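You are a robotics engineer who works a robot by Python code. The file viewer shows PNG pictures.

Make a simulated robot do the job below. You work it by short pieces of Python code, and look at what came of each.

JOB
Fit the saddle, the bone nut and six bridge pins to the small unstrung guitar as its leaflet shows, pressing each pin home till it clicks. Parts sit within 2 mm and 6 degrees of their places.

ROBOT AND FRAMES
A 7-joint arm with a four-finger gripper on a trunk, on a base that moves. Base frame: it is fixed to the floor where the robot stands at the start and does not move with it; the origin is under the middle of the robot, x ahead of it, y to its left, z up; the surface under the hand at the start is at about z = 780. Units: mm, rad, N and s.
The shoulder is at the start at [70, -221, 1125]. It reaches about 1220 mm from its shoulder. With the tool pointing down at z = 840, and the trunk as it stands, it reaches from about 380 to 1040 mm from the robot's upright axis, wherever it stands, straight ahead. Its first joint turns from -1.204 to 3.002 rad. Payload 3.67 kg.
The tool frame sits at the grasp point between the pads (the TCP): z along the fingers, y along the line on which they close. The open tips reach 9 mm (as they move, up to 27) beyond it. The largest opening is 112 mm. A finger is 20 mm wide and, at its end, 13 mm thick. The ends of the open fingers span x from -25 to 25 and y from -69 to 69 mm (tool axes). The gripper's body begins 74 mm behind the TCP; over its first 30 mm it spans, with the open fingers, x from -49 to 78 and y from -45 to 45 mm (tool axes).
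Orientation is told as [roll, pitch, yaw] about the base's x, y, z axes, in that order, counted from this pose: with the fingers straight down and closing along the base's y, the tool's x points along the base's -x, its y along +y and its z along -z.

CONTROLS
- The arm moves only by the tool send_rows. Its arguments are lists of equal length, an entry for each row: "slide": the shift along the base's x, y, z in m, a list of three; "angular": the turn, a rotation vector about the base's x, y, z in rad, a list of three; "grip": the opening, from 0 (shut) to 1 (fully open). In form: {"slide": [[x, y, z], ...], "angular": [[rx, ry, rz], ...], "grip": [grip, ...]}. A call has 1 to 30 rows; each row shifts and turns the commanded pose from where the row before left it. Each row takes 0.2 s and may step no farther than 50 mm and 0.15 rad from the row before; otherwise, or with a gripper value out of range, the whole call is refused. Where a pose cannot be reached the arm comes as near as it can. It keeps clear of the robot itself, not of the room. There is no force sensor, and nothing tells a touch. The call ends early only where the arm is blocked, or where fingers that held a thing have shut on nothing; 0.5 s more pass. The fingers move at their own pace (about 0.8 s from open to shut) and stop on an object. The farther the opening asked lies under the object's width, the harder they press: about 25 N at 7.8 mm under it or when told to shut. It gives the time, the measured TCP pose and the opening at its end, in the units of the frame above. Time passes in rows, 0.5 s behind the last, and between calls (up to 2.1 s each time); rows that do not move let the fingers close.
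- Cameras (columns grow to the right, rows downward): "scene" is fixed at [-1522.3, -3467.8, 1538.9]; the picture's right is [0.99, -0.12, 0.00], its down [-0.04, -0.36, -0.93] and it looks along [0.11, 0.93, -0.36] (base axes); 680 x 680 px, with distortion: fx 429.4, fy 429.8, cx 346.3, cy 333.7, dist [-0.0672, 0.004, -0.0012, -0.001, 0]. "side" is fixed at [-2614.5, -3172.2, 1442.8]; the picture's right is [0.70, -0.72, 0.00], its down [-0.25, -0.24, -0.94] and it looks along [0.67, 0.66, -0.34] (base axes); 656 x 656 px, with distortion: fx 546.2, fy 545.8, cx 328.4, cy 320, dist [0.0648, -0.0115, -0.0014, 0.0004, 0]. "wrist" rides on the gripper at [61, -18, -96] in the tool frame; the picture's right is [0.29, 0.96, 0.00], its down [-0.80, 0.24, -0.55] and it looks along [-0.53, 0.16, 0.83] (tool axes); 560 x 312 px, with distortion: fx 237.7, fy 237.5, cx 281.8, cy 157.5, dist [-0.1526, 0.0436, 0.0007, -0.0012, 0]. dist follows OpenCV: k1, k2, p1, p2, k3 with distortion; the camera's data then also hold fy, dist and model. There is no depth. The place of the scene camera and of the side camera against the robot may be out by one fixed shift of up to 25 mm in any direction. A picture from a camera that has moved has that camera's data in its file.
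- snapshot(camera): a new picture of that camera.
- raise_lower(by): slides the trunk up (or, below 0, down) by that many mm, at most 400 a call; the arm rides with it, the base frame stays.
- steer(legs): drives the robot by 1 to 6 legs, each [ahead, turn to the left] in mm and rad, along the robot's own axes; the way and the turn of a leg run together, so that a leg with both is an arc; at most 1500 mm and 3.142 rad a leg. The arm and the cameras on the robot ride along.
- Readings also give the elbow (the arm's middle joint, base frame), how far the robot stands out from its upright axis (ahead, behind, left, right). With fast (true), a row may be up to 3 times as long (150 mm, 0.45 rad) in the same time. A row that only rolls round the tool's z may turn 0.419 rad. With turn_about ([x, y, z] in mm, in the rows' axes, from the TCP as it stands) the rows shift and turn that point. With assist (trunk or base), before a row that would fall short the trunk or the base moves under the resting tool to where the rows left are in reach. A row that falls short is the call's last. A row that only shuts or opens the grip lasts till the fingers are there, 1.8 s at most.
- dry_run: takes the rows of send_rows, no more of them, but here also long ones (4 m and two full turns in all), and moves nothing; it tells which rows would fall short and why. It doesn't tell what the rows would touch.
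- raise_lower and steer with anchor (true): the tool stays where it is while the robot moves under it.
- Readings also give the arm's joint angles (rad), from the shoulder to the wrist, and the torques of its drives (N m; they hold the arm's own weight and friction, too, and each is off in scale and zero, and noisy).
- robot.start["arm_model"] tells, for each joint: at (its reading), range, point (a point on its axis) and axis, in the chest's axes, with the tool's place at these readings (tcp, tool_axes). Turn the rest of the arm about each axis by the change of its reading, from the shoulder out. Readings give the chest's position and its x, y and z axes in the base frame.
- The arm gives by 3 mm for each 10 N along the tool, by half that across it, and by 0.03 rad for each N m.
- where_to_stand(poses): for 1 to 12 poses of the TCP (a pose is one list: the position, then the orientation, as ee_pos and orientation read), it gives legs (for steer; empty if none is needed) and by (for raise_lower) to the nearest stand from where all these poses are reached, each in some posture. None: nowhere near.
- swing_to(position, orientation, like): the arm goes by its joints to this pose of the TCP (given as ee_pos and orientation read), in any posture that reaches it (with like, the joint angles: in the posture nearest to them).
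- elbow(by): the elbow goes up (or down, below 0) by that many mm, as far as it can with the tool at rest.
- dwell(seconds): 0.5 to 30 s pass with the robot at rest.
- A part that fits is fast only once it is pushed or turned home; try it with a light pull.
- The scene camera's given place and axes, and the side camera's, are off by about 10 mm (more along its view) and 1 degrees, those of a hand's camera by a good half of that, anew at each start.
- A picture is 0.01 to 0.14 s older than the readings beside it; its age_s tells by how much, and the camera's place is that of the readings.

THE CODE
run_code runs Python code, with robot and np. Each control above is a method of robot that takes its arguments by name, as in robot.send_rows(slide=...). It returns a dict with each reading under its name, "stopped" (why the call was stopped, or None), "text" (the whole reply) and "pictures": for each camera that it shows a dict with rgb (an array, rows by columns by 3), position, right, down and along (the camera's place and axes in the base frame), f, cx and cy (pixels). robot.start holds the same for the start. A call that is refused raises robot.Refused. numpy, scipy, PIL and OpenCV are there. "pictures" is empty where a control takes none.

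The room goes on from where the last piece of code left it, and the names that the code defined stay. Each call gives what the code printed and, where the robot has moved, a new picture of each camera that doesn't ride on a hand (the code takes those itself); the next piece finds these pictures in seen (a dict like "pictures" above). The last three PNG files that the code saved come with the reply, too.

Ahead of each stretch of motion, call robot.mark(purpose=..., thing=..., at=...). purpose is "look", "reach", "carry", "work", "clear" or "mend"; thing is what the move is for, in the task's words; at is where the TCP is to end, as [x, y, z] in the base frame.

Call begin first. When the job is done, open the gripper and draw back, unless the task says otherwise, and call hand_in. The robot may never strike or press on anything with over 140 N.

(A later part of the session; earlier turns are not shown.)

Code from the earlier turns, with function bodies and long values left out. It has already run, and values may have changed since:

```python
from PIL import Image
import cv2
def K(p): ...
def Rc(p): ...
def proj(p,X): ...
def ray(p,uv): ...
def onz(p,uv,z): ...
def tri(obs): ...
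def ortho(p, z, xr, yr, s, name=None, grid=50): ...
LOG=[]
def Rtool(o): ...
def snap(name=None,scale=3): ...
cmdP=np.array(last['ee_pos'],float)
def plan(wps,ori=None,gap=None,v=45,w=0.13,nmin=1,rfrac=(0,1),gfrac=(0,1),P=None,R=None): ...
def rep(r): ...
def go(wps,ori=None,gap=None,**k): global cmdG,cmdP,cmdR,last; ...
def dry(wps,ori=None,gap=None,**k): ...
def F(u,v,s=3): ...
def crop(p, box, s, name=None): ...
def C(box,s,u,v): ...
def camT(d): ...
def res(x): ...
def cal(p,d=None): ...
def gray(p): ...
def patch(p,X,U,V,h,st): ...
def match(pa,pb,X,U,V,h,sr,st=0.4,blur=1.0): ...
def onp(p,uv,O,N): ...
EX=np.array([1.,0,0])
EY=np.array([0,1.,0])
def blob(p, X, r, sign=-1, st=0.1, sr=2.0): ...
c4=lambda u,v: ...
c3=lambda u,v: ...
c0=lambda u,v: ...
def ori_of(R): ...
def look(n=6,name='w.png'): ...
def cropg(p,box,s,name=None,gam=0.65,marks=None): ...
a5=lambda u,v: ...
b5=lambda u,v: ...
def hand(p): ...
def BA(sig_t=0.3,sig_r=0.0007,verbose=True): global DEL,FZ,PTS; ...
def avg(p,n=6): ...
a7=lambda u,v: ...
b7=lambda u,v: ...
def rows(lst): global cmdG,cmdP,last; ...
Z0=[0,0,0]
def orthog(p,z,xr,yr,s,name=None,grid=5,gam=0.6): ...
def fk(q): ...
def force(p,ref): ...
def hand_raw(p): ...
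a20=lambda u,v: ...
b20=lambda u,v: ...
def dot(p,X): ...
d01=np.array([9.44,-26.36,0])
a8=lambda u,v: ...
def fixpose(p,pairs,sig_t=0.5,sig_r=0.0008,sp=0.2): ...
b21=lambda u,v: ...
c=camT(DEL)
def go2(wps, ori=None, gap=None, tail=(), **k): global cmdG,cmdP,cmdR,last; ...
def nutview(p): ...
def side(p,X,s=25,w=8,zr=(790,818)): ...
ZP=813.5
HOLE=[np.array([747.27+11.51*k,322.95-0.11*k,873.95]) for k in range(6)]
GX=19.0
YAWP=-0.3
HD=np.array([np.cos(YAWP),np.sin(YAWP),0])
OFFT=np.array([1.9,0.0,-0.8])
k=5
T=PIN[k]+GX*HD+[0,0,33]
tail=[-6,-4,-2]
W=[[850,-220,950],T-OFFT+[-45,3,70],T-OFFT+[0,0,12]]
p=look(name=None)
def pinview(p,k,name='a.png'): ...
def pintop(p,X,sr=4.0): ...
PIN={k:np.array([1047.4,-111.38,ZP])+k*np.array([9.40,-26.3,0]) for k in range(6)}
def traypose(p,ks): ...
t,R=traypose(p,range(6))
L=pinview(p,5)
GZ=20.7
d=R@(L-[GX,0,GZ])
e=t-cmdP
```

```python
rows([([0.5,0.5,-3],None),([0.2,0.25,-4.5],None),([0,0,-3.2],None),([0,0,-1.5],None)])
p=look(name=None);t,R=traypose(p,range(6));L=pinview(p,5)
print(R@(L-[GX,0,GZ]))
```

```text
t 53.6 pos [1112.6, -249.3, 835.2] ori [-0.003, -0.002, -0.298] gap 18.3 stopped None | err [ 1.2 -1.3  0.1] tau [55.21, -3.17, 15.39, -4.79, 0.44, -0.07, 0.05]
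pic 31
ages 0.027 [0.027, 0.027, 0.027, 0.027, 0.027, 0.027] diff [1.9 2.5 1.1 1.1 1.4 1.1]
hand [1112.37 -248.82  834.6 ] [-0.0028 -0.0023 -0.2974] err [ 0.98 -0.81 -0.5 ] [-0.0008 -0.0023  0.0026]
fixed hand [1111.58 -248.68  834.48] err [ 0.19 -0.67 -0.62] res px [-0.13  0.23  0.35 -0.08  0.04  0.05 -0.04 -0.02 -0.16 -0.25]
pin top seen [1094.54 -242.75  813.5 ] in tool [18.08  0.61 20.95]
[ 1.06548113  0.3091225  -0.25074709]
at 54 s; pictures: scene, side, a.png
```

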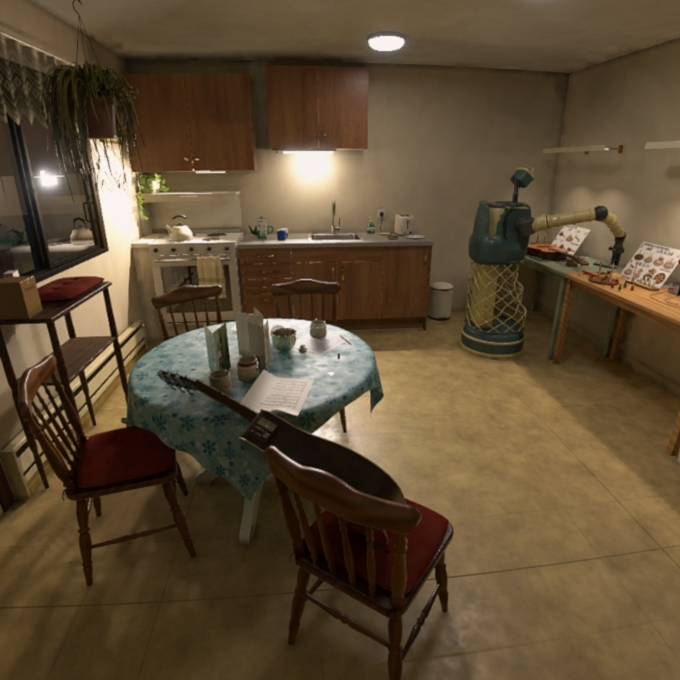

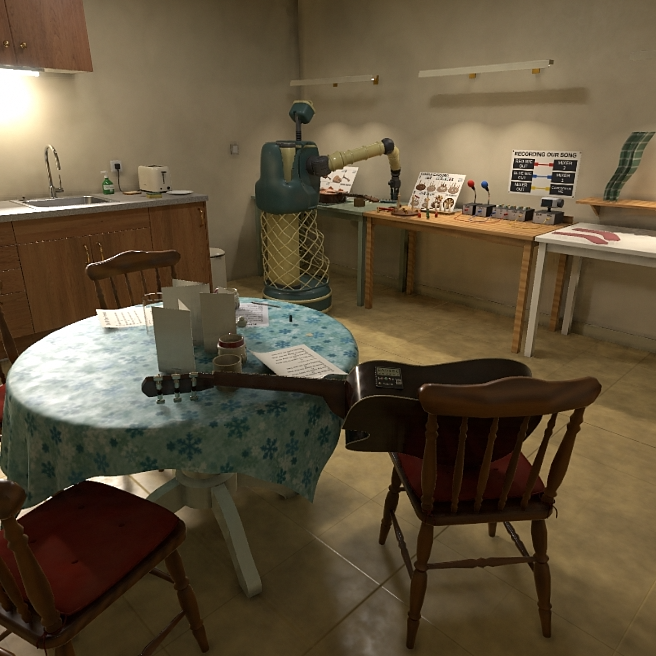

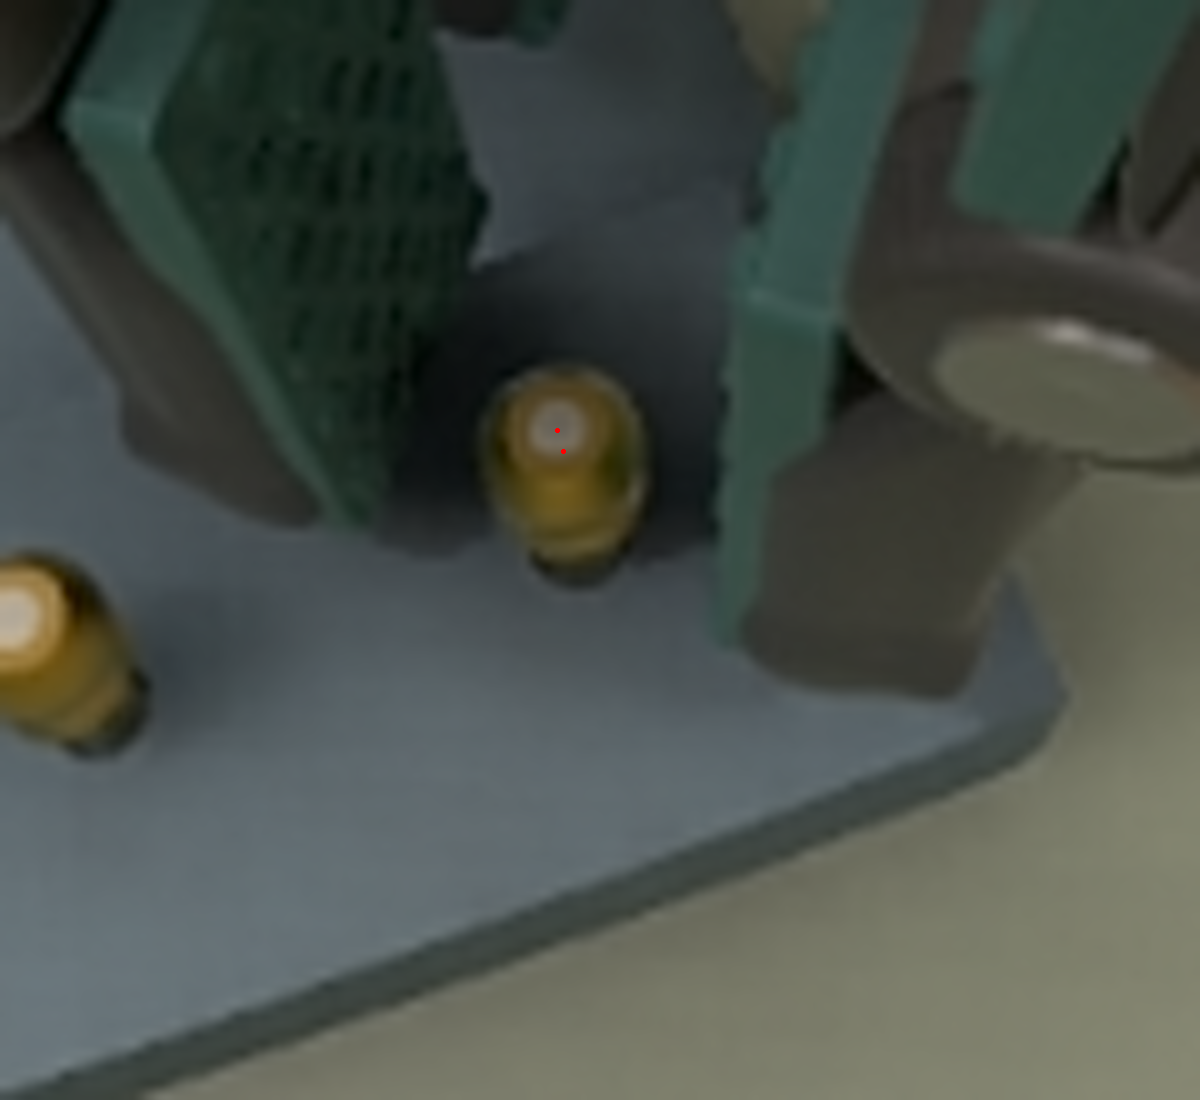

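```python
def circ(X,r,n=24): a=np.linspace(0,2*np.pi,n,endpoint=False);return np.array(X)+r*np.c_[np.cos(a),np.sin(a),0*a]
rows([([0.6,0.3,-0.4],None),(Z0,0),(Z0,0)])
p=look(name=None);t,R=traypose(p,range(5));L=pinview(p,5)
robot.mark(purpose="carry",thing="bridge pin",at=[766,323,904])
rows([([0,0,3],None),([0,0,7],None),([0,0,10],None),([0,0,10],None)])
p=look(name=None)
cropg(p,(230,190,295,255),18,'b.png',gam=0.6,marks=proj(c,[[L[0],0,L[2]+z] for z in(0,31)]))
```

```text
t 54.4 pos [1113.8, -248.5, 834.1] ori [-0.003, 0.0, -0.298] gap 8.1 stopped None | err [ 1.8 -0.8 -0.6] tau [54.81, -2.89, 15.59, -5.15, 0.48, -0.17, -0.04]
pic 32
ages 0.046 [0.046, 0.046, 0.046, 0.046, 0.046, 0.046] diff [1.3 2.7 1.9 1.4 1.2 1.1]
hand [1113.74 -247.66  833.63] [-0.0019 -0.0006 -0.2982] err [ 1.74  0.05 -1.07] [ 0.0001 -0.0006  0.0018]
fixed hand [1112.15 -248.    832.91] err [ 0.15 -0.29 -1.79] res px [-0.07  0.27  0.26 -0.05  0.05 -0.12 -0.2  -0.18]
pin top seen [1092.14 -245.15  813.5 ] in tool [19.96 -3.21 19.42]
t 55.7 pos [1114.2, -249.7, 864.0] ori [-0.001, 0.0, -0.298] gap 8.1 stopped None | err [ 2.2 -2.  -0.7] tau [53.92, -3.6, 15.55, -5.74, 0.62, -0.18, -0.09]
pic 33
ages 0.033 [0.033, 0.033, 0.033, 0.033, 0.033, 0.033] diff [1.5 2.8 1.4 1.6 2.4 3.2]
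hand [1113.93 -249.43  863.19] [ 0.0003  0.0004 -0.2982] err [ 1.94 -1.72 -1.51] [0.0023 0.0004 0.0018]
at 56 s; pictures: scene, side, a.png, b.png
```

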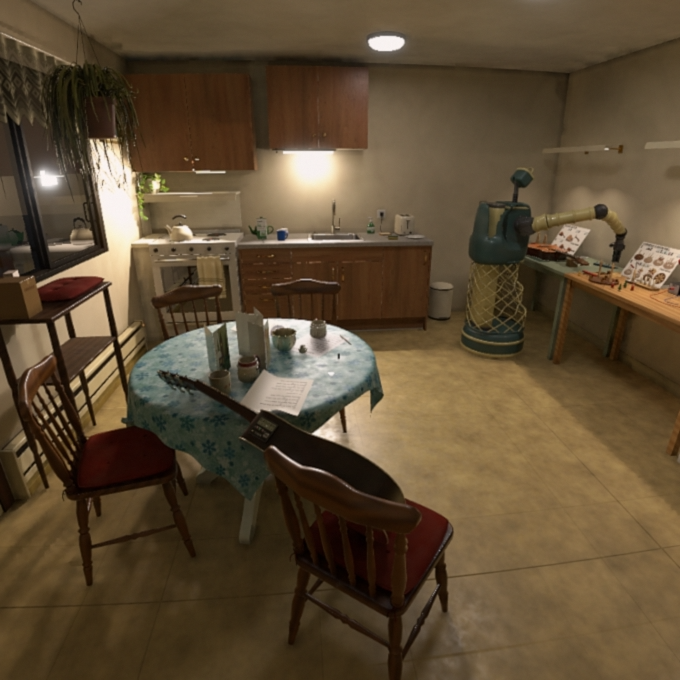

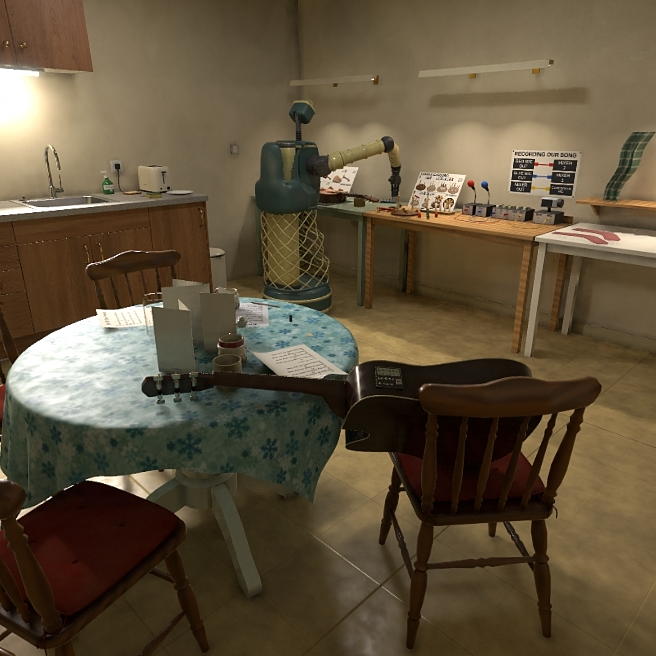

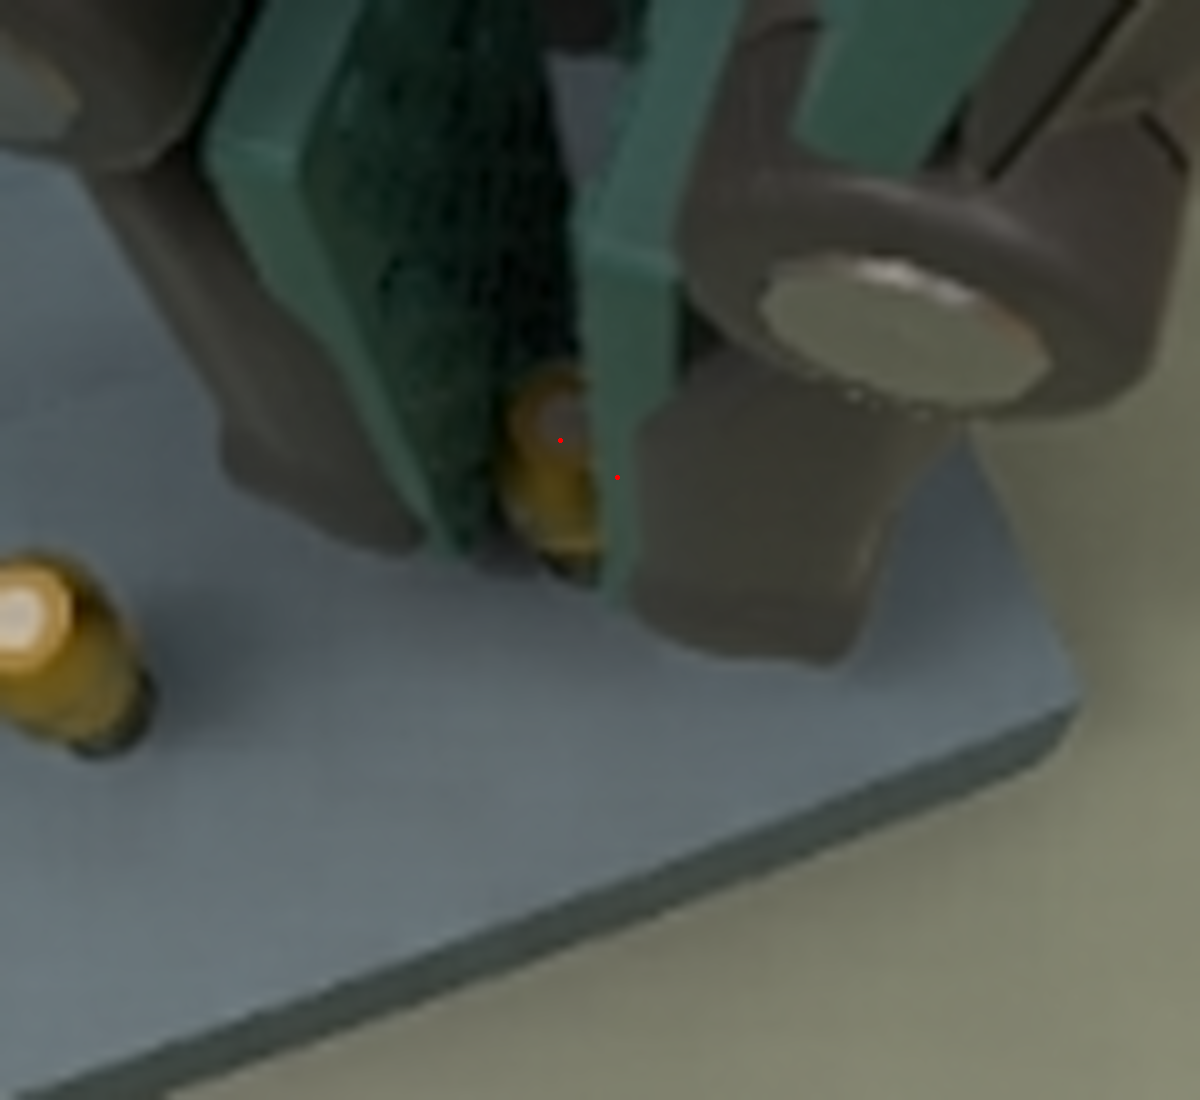

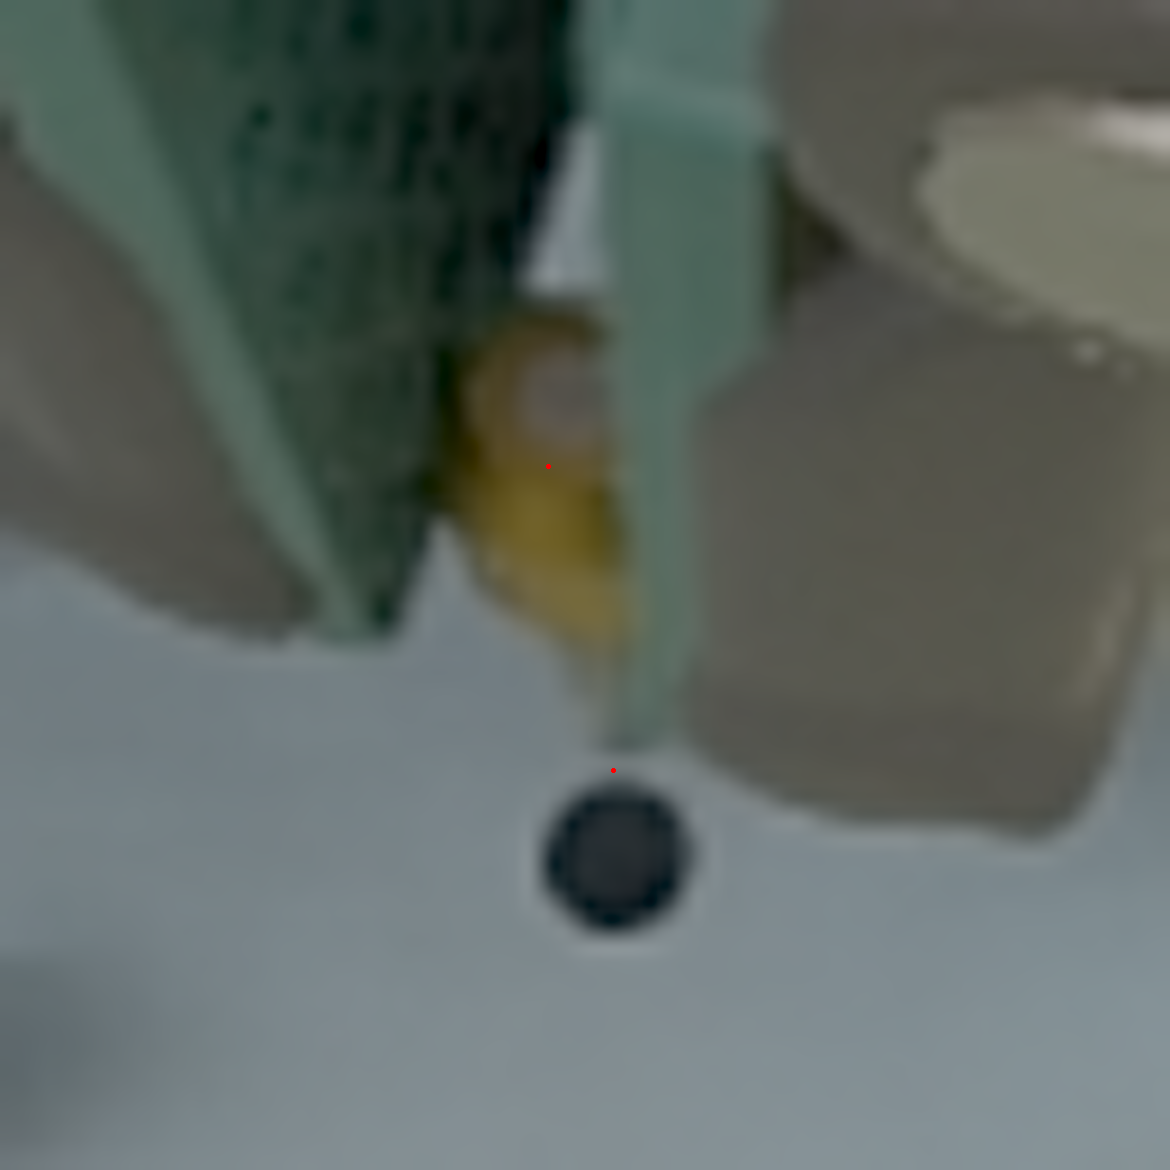

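```python
def intool(uv,z):
    d=ray(c,uv);return c['position']+d*(z-c['position'][2])/d[2]
print([intool(C((230,190),18,573,393),z) for z in (19.4,20)])
TOP=intool(C((230,190),18,573,393),19.7);PL=30.5
def heldview(p,name,extra=None,gam=0.6,s=18,box=(230,190,295,255)):
    tip=np.array([TOP[0],0,TOP[2]+PL])
    m=[proj(c,[TOP]),proj(c,circ(tip,1.9,10))]
    if extra is not None: m.append(np.reshape(extra,(-1,2)))
    return cropg(p,box,s,name,gam=gam,marks=np.vstack(m))
heldview(p,'a.png')
OFFB=np.array([2.2,0.5,-1.0]);ORB=[-0.005,-0.004,-0.008]
j=0
T=HOLE[j]+[TOP[0],0,TOP[2]+PL+9]
W=[cmdP+[-20,30,60],[930,90,985],T-OFFB+[20,-28,45],T-OFFB+[0,0,9]]
dry(W,ORB)
go2(W,ORB,tail=[-4.5,-3,-1.5])
p=look(name=None)
heldview(p,'b.png',proj(cal(p),HOLE[:2]))
cropg(p,(180,150,340,312),7,'c.png',marks=proj(cal(p),HOLE))
```

```text
[array([17.7933695 ,  0.03351252, 19.4       ]), array([17.59964319,  0.13853792, 20.        ])]
19 every row is in reach
t 60.3 pos [763.4, 322.0, 933.4] ori [0.0, -0.004, -0.009] gap 8.1 stopped None | err [ 0.6 -0.4 -0.8] tau [42.56, 13.86, 14.33, -6.98, 0.49, -0.05, -0.07]
pic 34
ages 0.031 [0.031, 0.031, 0.031, 0.031, 0.031, 0.031] diff [7.3 1.1 2.5 2.2 2.3 1.2]
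hand [763.71 322.25 932.82] [ 0.0001 -0.0024 -0.0088] err [ 0.95 -0.2  -1.33] [ 0.0051  0.0016 -0.0008]
at 60 s; pictures: scene, side, a.png, b.png, c.png
```

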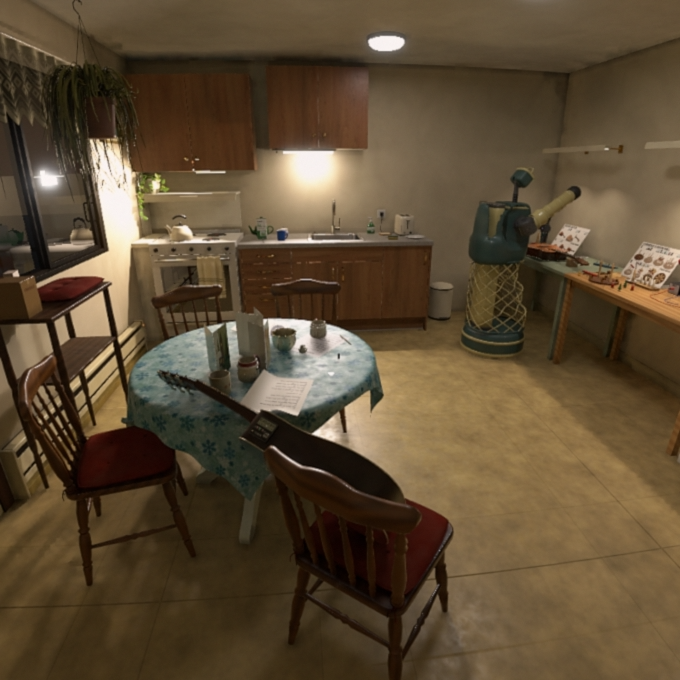

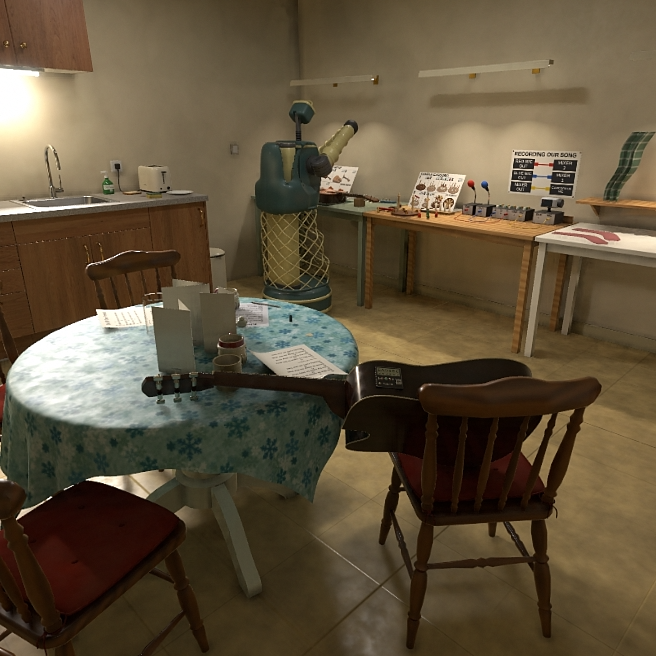

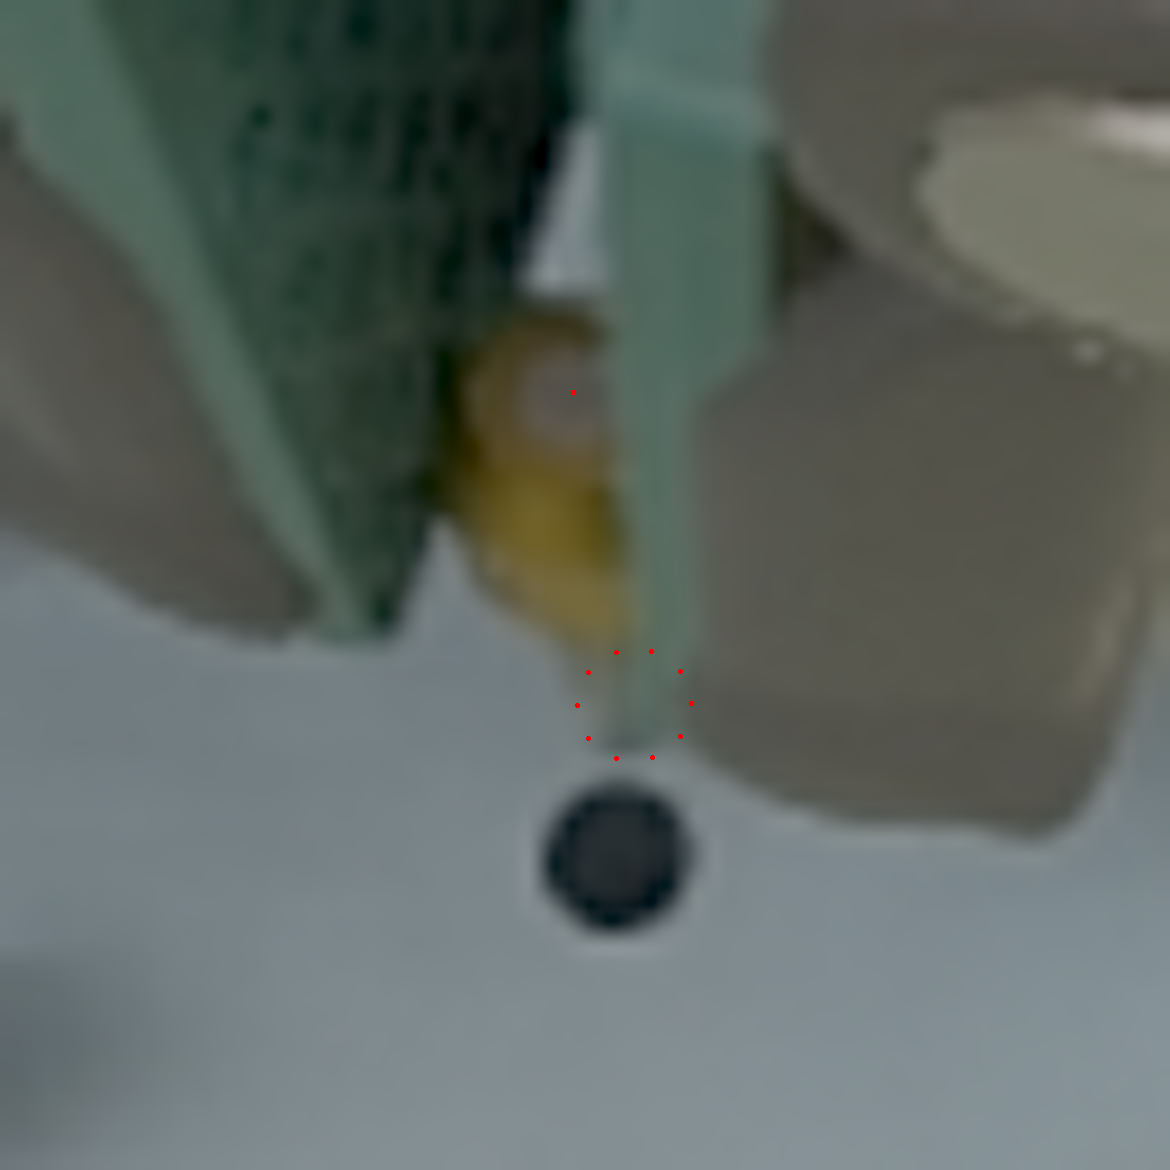

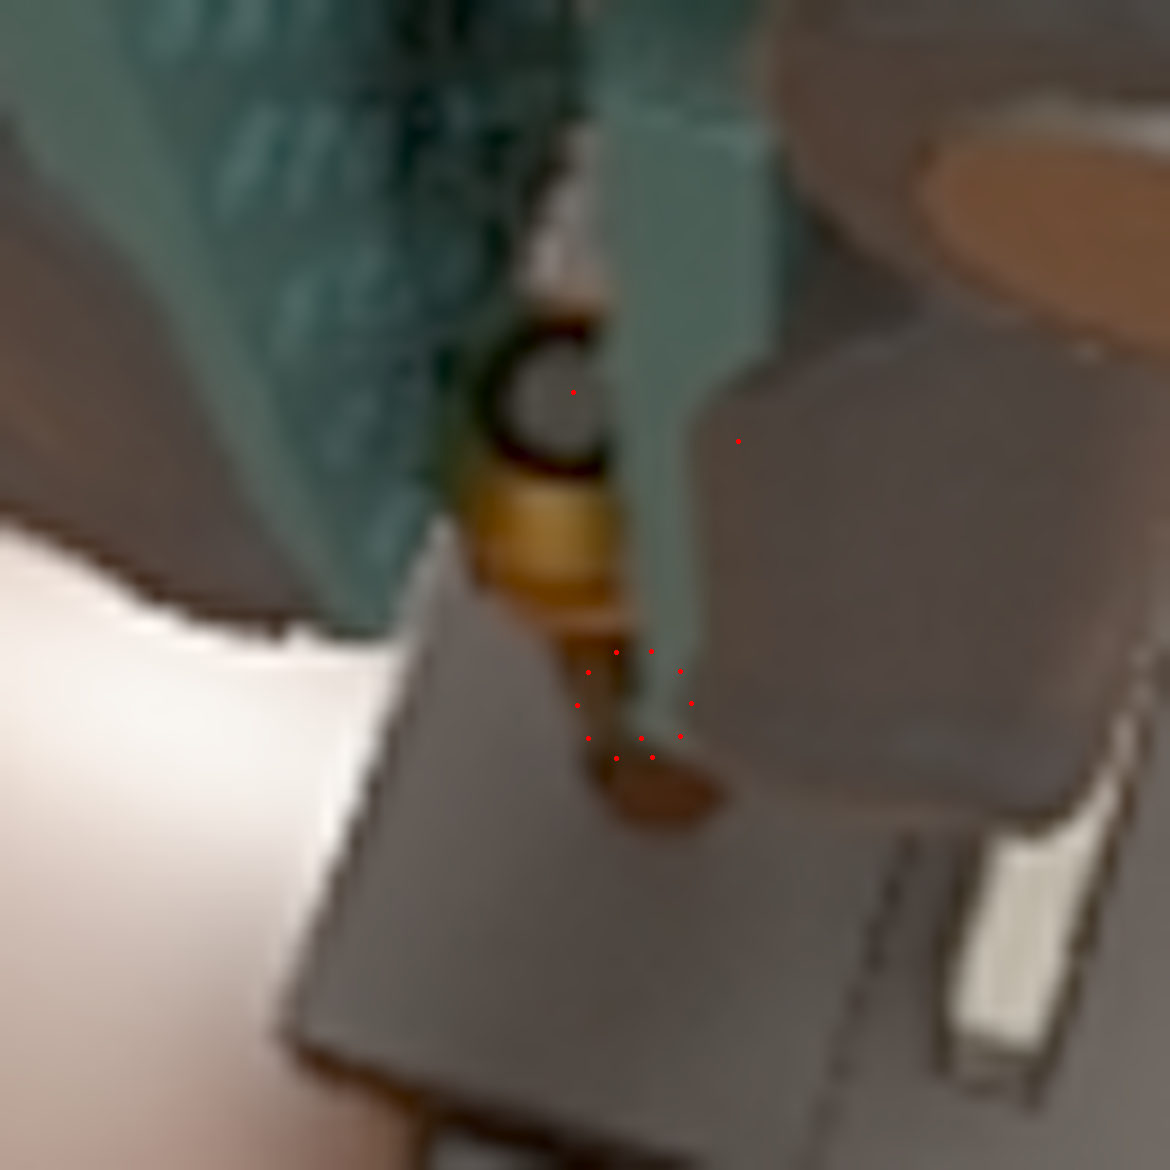

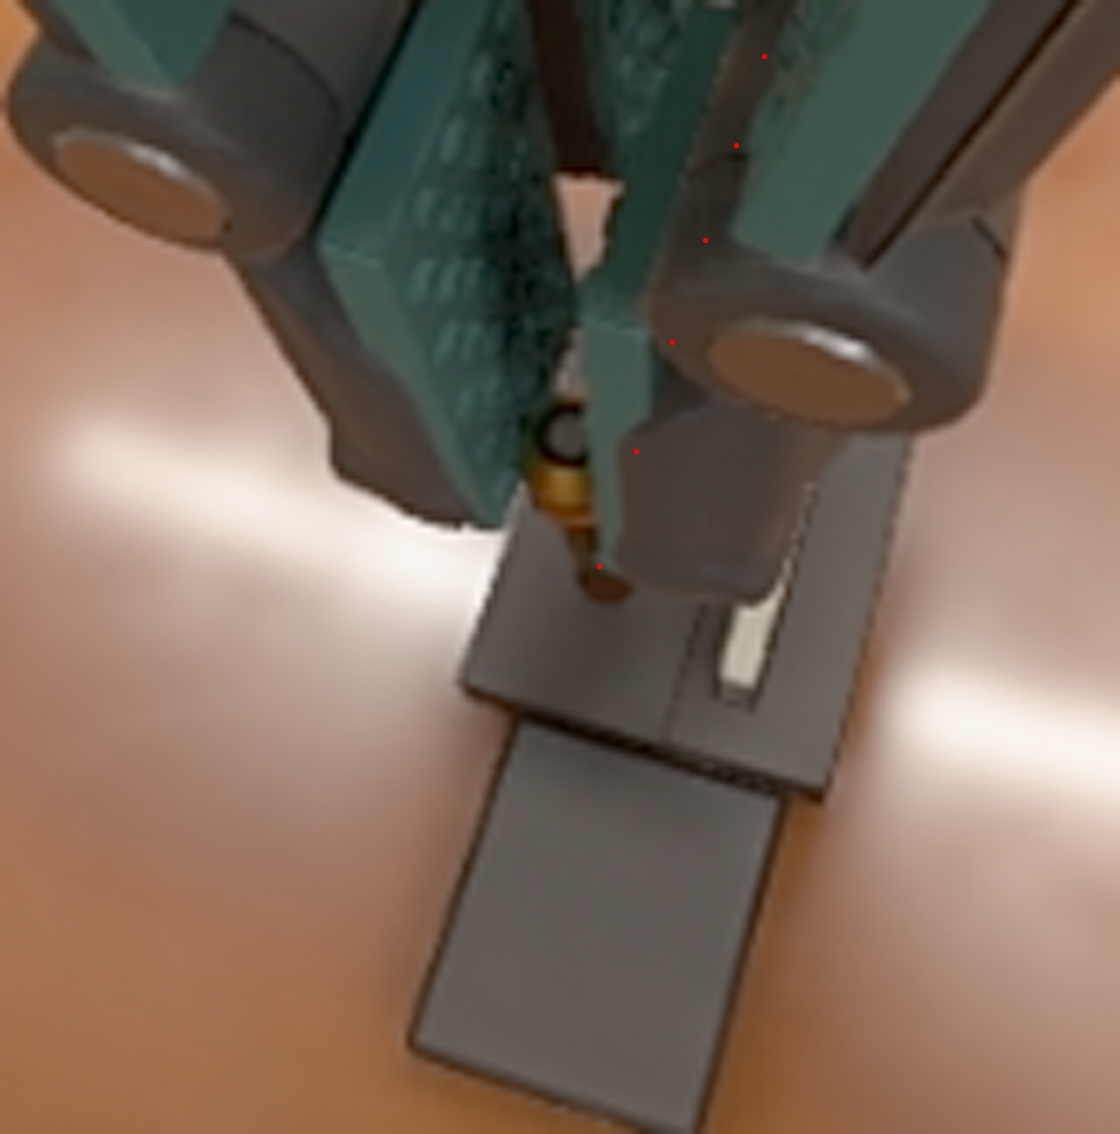

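```python
r19=cal(LOG[19]);b19=lambda u,v:C((195,130),7,u,v)
BR={'bl':onz(r19,b19(157,884),873.95),'br':onz(r19,b19(518,1011),873.95),'wl':onz(r19,b19(221,922),871),'wr':onz(r19,b19(480,1010),871),'sad':onz(r19,b19(427,903),879)}
print(BR)
def bridgepose(p,names=('bl','br','wl','wr','sad'),extra=()):
    p.pop('hfix',None);pr=list(extra)
    for n in names:
        u,sc=match(LOG[19],p,BR[n],EX,EY,3.0,3.0,st=0.1,blur=0.4)
        print(n,round(float(sc),2),None if u is None else np.round(onz(cal(p),u,BR[n][2])-BR[n],2)[:2],end='; ')
        if sc>0.85: pr.append((BR[n],u))
    print();return fixpose(p,pr,sig_t=0.7,sig_r=0.001,sp=0.3)
for i in (11,13,16): bridgepose(LOG[i],('bl','br','wl','wr'));print(onz(cal(LOG[i]),blob(LOG[i],HOLE[0],2.85),873.95))
t,R=bridgepose(p)
TIP=np.array([17.75,0,TOP[2]+PL]);print('tip',t+R@TIP,'hole',HOLE[0])
heldview(p,'b.png',proj(cal(p),circ(HOLE[0],2.85)))
```

```text
{'bl': array([734.50518987, 332.58953865, 873.95      ]), 'br': array([733.77670213, 298.95195573, 873.95      ]), 'wl': array([733.44849426, 326.64944603, 871.        ]), 'wr': array([733.16255684, 302.32571036, 871.        ]), 'sad': array([739.49536822, 308.52049428, 879.        ])}
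bl 0.99 [0.21 0.74]; br 0.97 [0.08 0.58]; wl 0.99 [0.13 0.71]; wr 0.97 [0.09 0.68]; 
fixed hand [776.44 308.8  906.46] err [ 2.54  0.35 -2.44] res px [ 0.01 -0.17  0.07  0.12 -0.03 -0.03 -0.1   0.04]
[747.225 323.105 873.95 ]
bl 1.0 [0.16 0.21]; br 0.98 [-0.03  0.04]; wl 0.99 [0.08 0.13]; wr 0.94 [-0.05  0.13]; 
fixed hand [776.05 308.57 904.97] err [ 2.65  1.12 -1.43] res px [ 0.01 -0.26  0.07  0.16  0.05 -0.06 -0.12  0.15]
[747.325 323.105 873.95 ]
bl 1.0 [0.16 0.08]; br 0.96 [-0.07 -0.17]; wl 0.99 [0.09 0.09]; wr 0.98 [ 0.04 -0.08]; 
fixed hand [775.97 308.22 901.66] err [2.57 0.77 7.76] res px [ 0.02 -0.22  0.1   0.29 -0.11 -0.12  0.    0.02]
[747.225 323.105 873.95 ]
bl 0.94 [-1.04 -1.  ]; br 0.76 [-0.23  0.17]; wl 0.92 [-0.25  0.06]; wr 0.95 [-0.05 -0.57]; sad 0.96 [ 0.17 -0.8 ]; 
fixed hand [764.02 322.81 932.64] err [ 1.26  0.36 -1.51] res px [ 0.28  1.38 -0.92 -0.34  0.07 -0.38  0.56 -0.6 ]
tip [746.39957051 322.98421826 882.39140277] hole [747.27 322.95 873.95]
at 60 s; pictures: b.png
```

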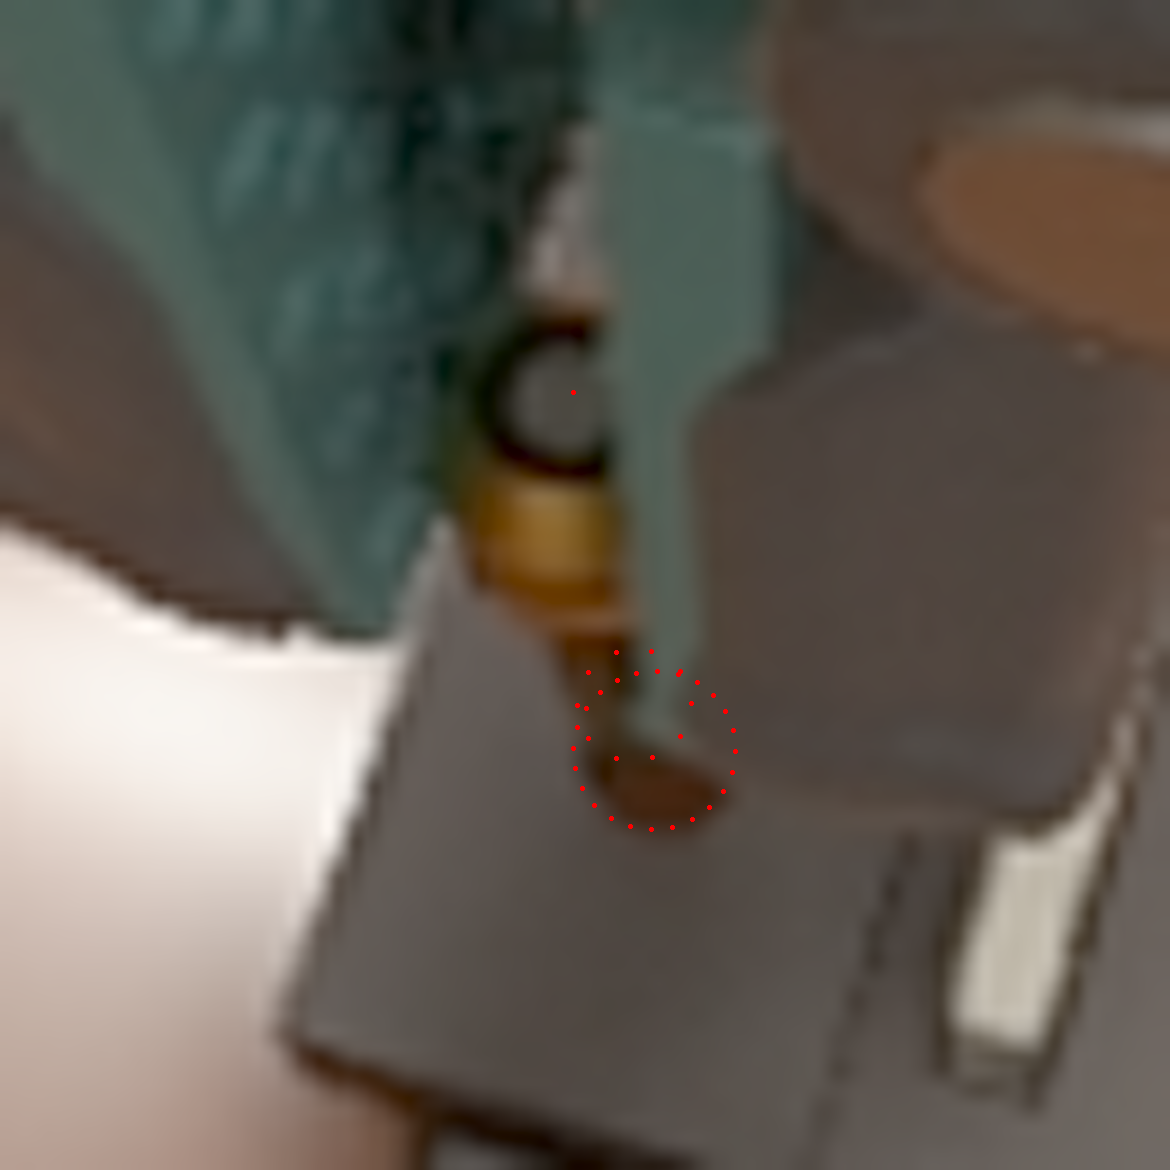

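```python
from scipy.ndimage import map_coordinates
HOLE=[np.array([747.27+11.51*k,323.0-0.13*k,873.95]) for k in range(6)]
poly=np.array([C((230,190),18,u,v) for u,v in [(0,535),(160,630),(410,665),(450,560),(540,660),(575,765),(670,775),(800,835),(1080,860),(1170,600),(1170,0),(0,0)]],np.float32)
def holefit(p,j,sr=2.5):
    p.pop('hfix',None);q=cal(p);B=p['rgbf'][...,2]
    a=np.linspace(0,2*np.pi,48,endpoint=False);u=np.c_[np.cos(a),np.sin(a),0*a]
    m=np.zeros((312*4,560*4),np.uint8);cv2.fillPoly(m,[np.round(poly*4).astype(np.int32)],1)
    g=np.arange(-sr,sr+.01,0.05);D=np.stack(list(np.meshgrid(g,g,indexing='ij'))+[np.zeros((len(g),len(g)))],-1)[:,:,None,:]+HOLE[j]
    def S(r): uv=proj(q,D+r*u);return map_coordinates(B,[uv[...,1],uv[...,0]],order=1),uv
    o,uo=S(3.2);i,ui=S(2.5);uv=np.round((uo+ui)*2).astype(int)
    sc=((o-i)*(1-m[uv[...,1],uv[...,0]])).sum(-1);k=np.unravel_index(sc.argmax(),sc.shape)
    X=D[k][0];print('hole seen',np.round(X,2),'score',round(sc.max()))
    return fixpose(p,[(HOLE[j],proj(q,X))],sig_t=0.7,sig_r=0.001,sp=0.1)
t,R=holefit(p,0);print('tip-hole',t+R@TIP-HOLE[0])
heldview(p,'b.png',proj(cal(p),circ(HOLE[0],2.85)))
```

```text
hole seen [746.82 321.9  873.95] score 265
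fixed hand [764.1  323.3  933.05] err [ 1.34  0.85 -1.1 ] res px [0.01 0.01]
tip-hole [-0.7948797   0.46716015  8.8578651 ]
at 60 s; pictures: b.png
```

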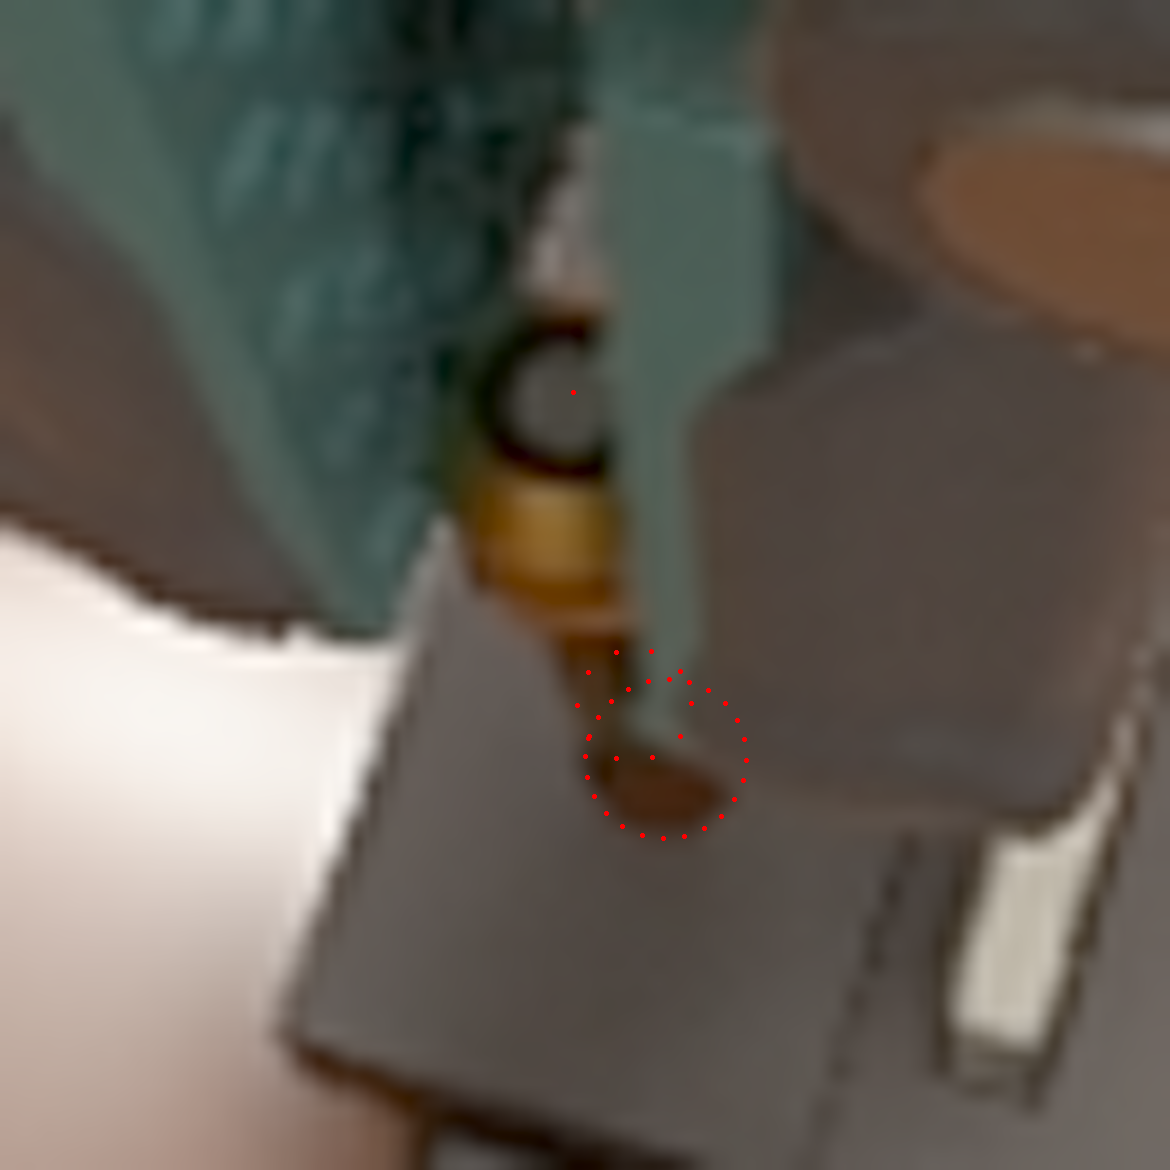

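```python
REF=p
rows([([0.5,-0.35,-2],None),([0.1,-0.05,-3],None),([0,0,-1.7],None)])
p=look(name=None);print('F',force(p,REF))
t,R=holefit(p,0);print('tip-hole',t+R@TIP-HOLE[0])
heldview(p,'b.png',proj(cal(p),circ(HOLE[0],2.85)))
t,R=bridgepose(p);print('tip-hole',t+R@TIP-HOLE[0])
```

```text
t 61.3 pos [765.7, 321.3, 927.1] ori [0.0, -0.004, -0.009] gap 8.1 stopped None | err [ 2.3 -0.7 -0.4] tau [42.93, 12.73, 14.36, -7.45, 0.58, -0.11, -0.09]
pic 35
ages 0.035 [0.035, 0.035, 0.035, 0.035, 0.035, 0.035] diff [2.5 1.1 1.7 2.1 4.1 1.5]
hand [765.12 322.   926.81] [ 0.0005 -0.0029 -0.0094] err [ 1.76 -0.05 -0.64] [ 0.0055  0.0011 -0.0014]
F [ 0.08251819 -0.55095797 -0.10638946]
hole seen [746.87 322.6  873.95] score 229
fixed hand [765.49 322.38 926.95] err [ 2.12  0.33 -0.5 ] res px [0.   0.01]
tip-hole [ 0.61434214 -0.42921774  2.7516514 ]
bl 0.96 [-0.92 -0.52]; br 0.83 [-0.24  0.37]; wl 0.86 [-0.15  0.81]; wr 0.97 [-0.08 -0.08]; sad 0.95 [-0.09 -0.33]; 
fixed hand [765.47 322.06 926.53] err [ 2.1   0.01 -0.92] res px [ 0.46  1.25 -1.21 -0.66  0.13 -0.36  0.57 -0.2 ]
tip-hole [ 0.60098794 -0.75079177  2.32764187]
at 61 s; pictures: scene, side, b.png
```

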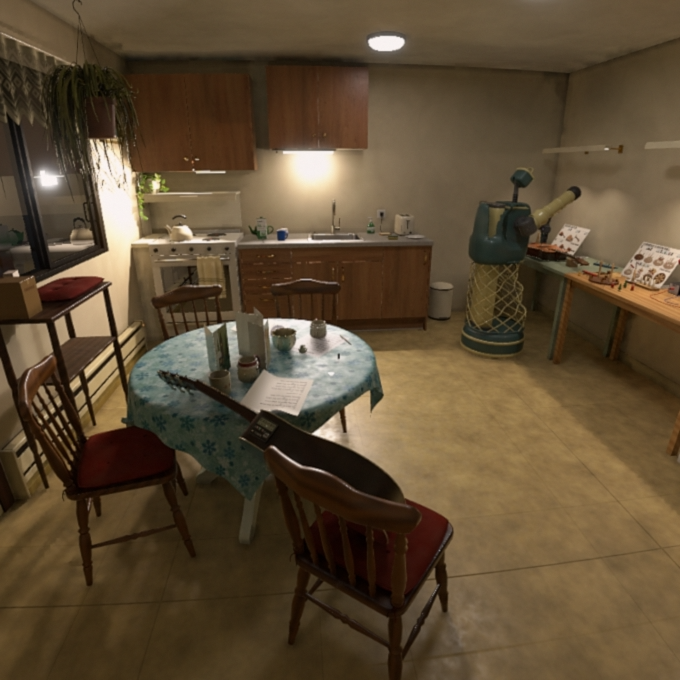

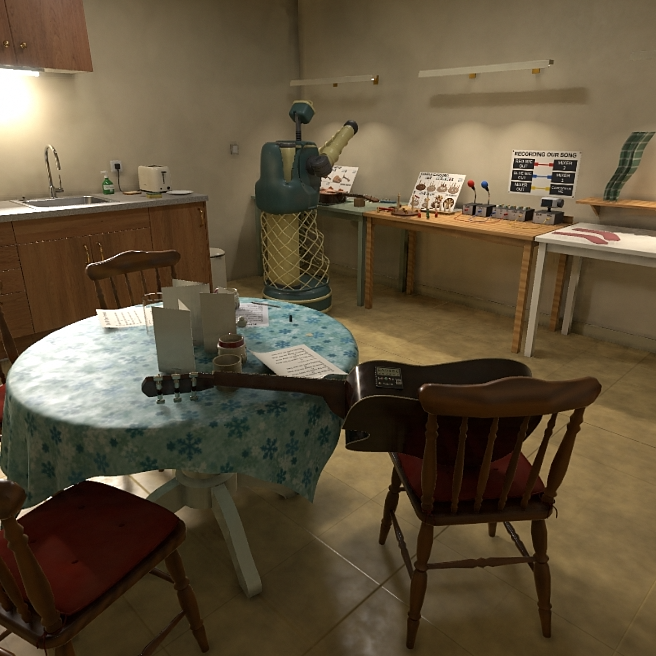

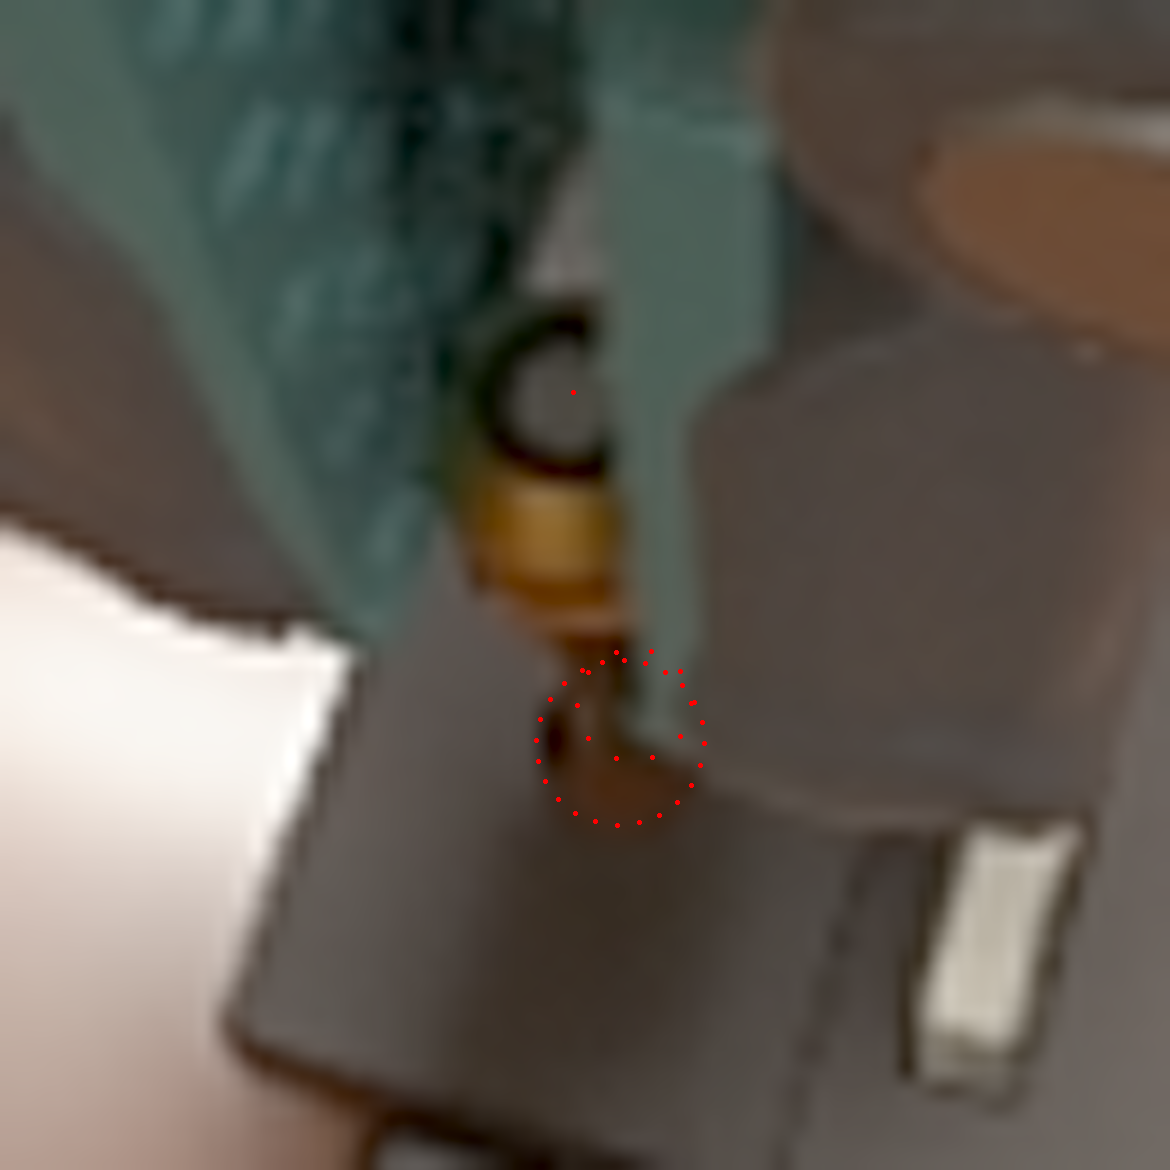

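```python
rows([([-0.45,0.25,-0.7],None),([0,0,-2],None),([0,0,-2.3],None)])
p=look(name=None);print('F',force(p,REF))
t,R=holefit(p,0);print('tip-hole',t+R@TIP-HOLE[0])
heldview(p,'b.png',proj(cal(p),circ(HOLE[0],2.85)))
t,R=bridgepose(p);print('tip-hole',t+R@TIP-HOLE[0])
```

```text
t 62.4 pos [765.2, 322.3, 922.7] ori [0.0, -0.005, -0.009] gap 8.1 stopped None | err [2.3 0.  0.2] tau [41.5, 13.52, 14.65, -7.02, 0.43, -0.08, -0.11]
pic 36
ages 0.021 [0.021, 0.021, 0.021, 0.021, 0.021, 0.021] diff [4.8 1.2 4.1 1.1 2.5 1.1]
hand [765.22 322.34 923.05] [ 0.0005 -0.004  -0.0087] err [2.3  0.04 0.6 ] [ 0.0055 -0.     -0.0007]
F [-0.0628339  -0.46390097  0.98890794]
hole seen [744.77 325.05 873.95] score 88
fixed hand [767.63 320.28 923.31] err [ 4.71 -2.02  0.86] res px [-0.03  0.02]
tip-hole [ 2.82413661 -2.55728573 -0.91418662]
bl 0.96 [-0.24 -0.2 ]; br 0.83 [0.35 0.57]; wl 0.79 [0.52 1.56]; wr 0.96 [0.53 0.06]; sad 0.95 [ 0.5  -0.11]; 
fixed hand [764.93 322.38 923.21] err [2.01 0.08 0.76] res px [-0.12  0.88 -0.09 -0.5   0.2  -0.38]
tip-hole [ 0.1107537  -0.43158403 -1.00651569]
at 62 s; pictures: scene, side, b.png
```

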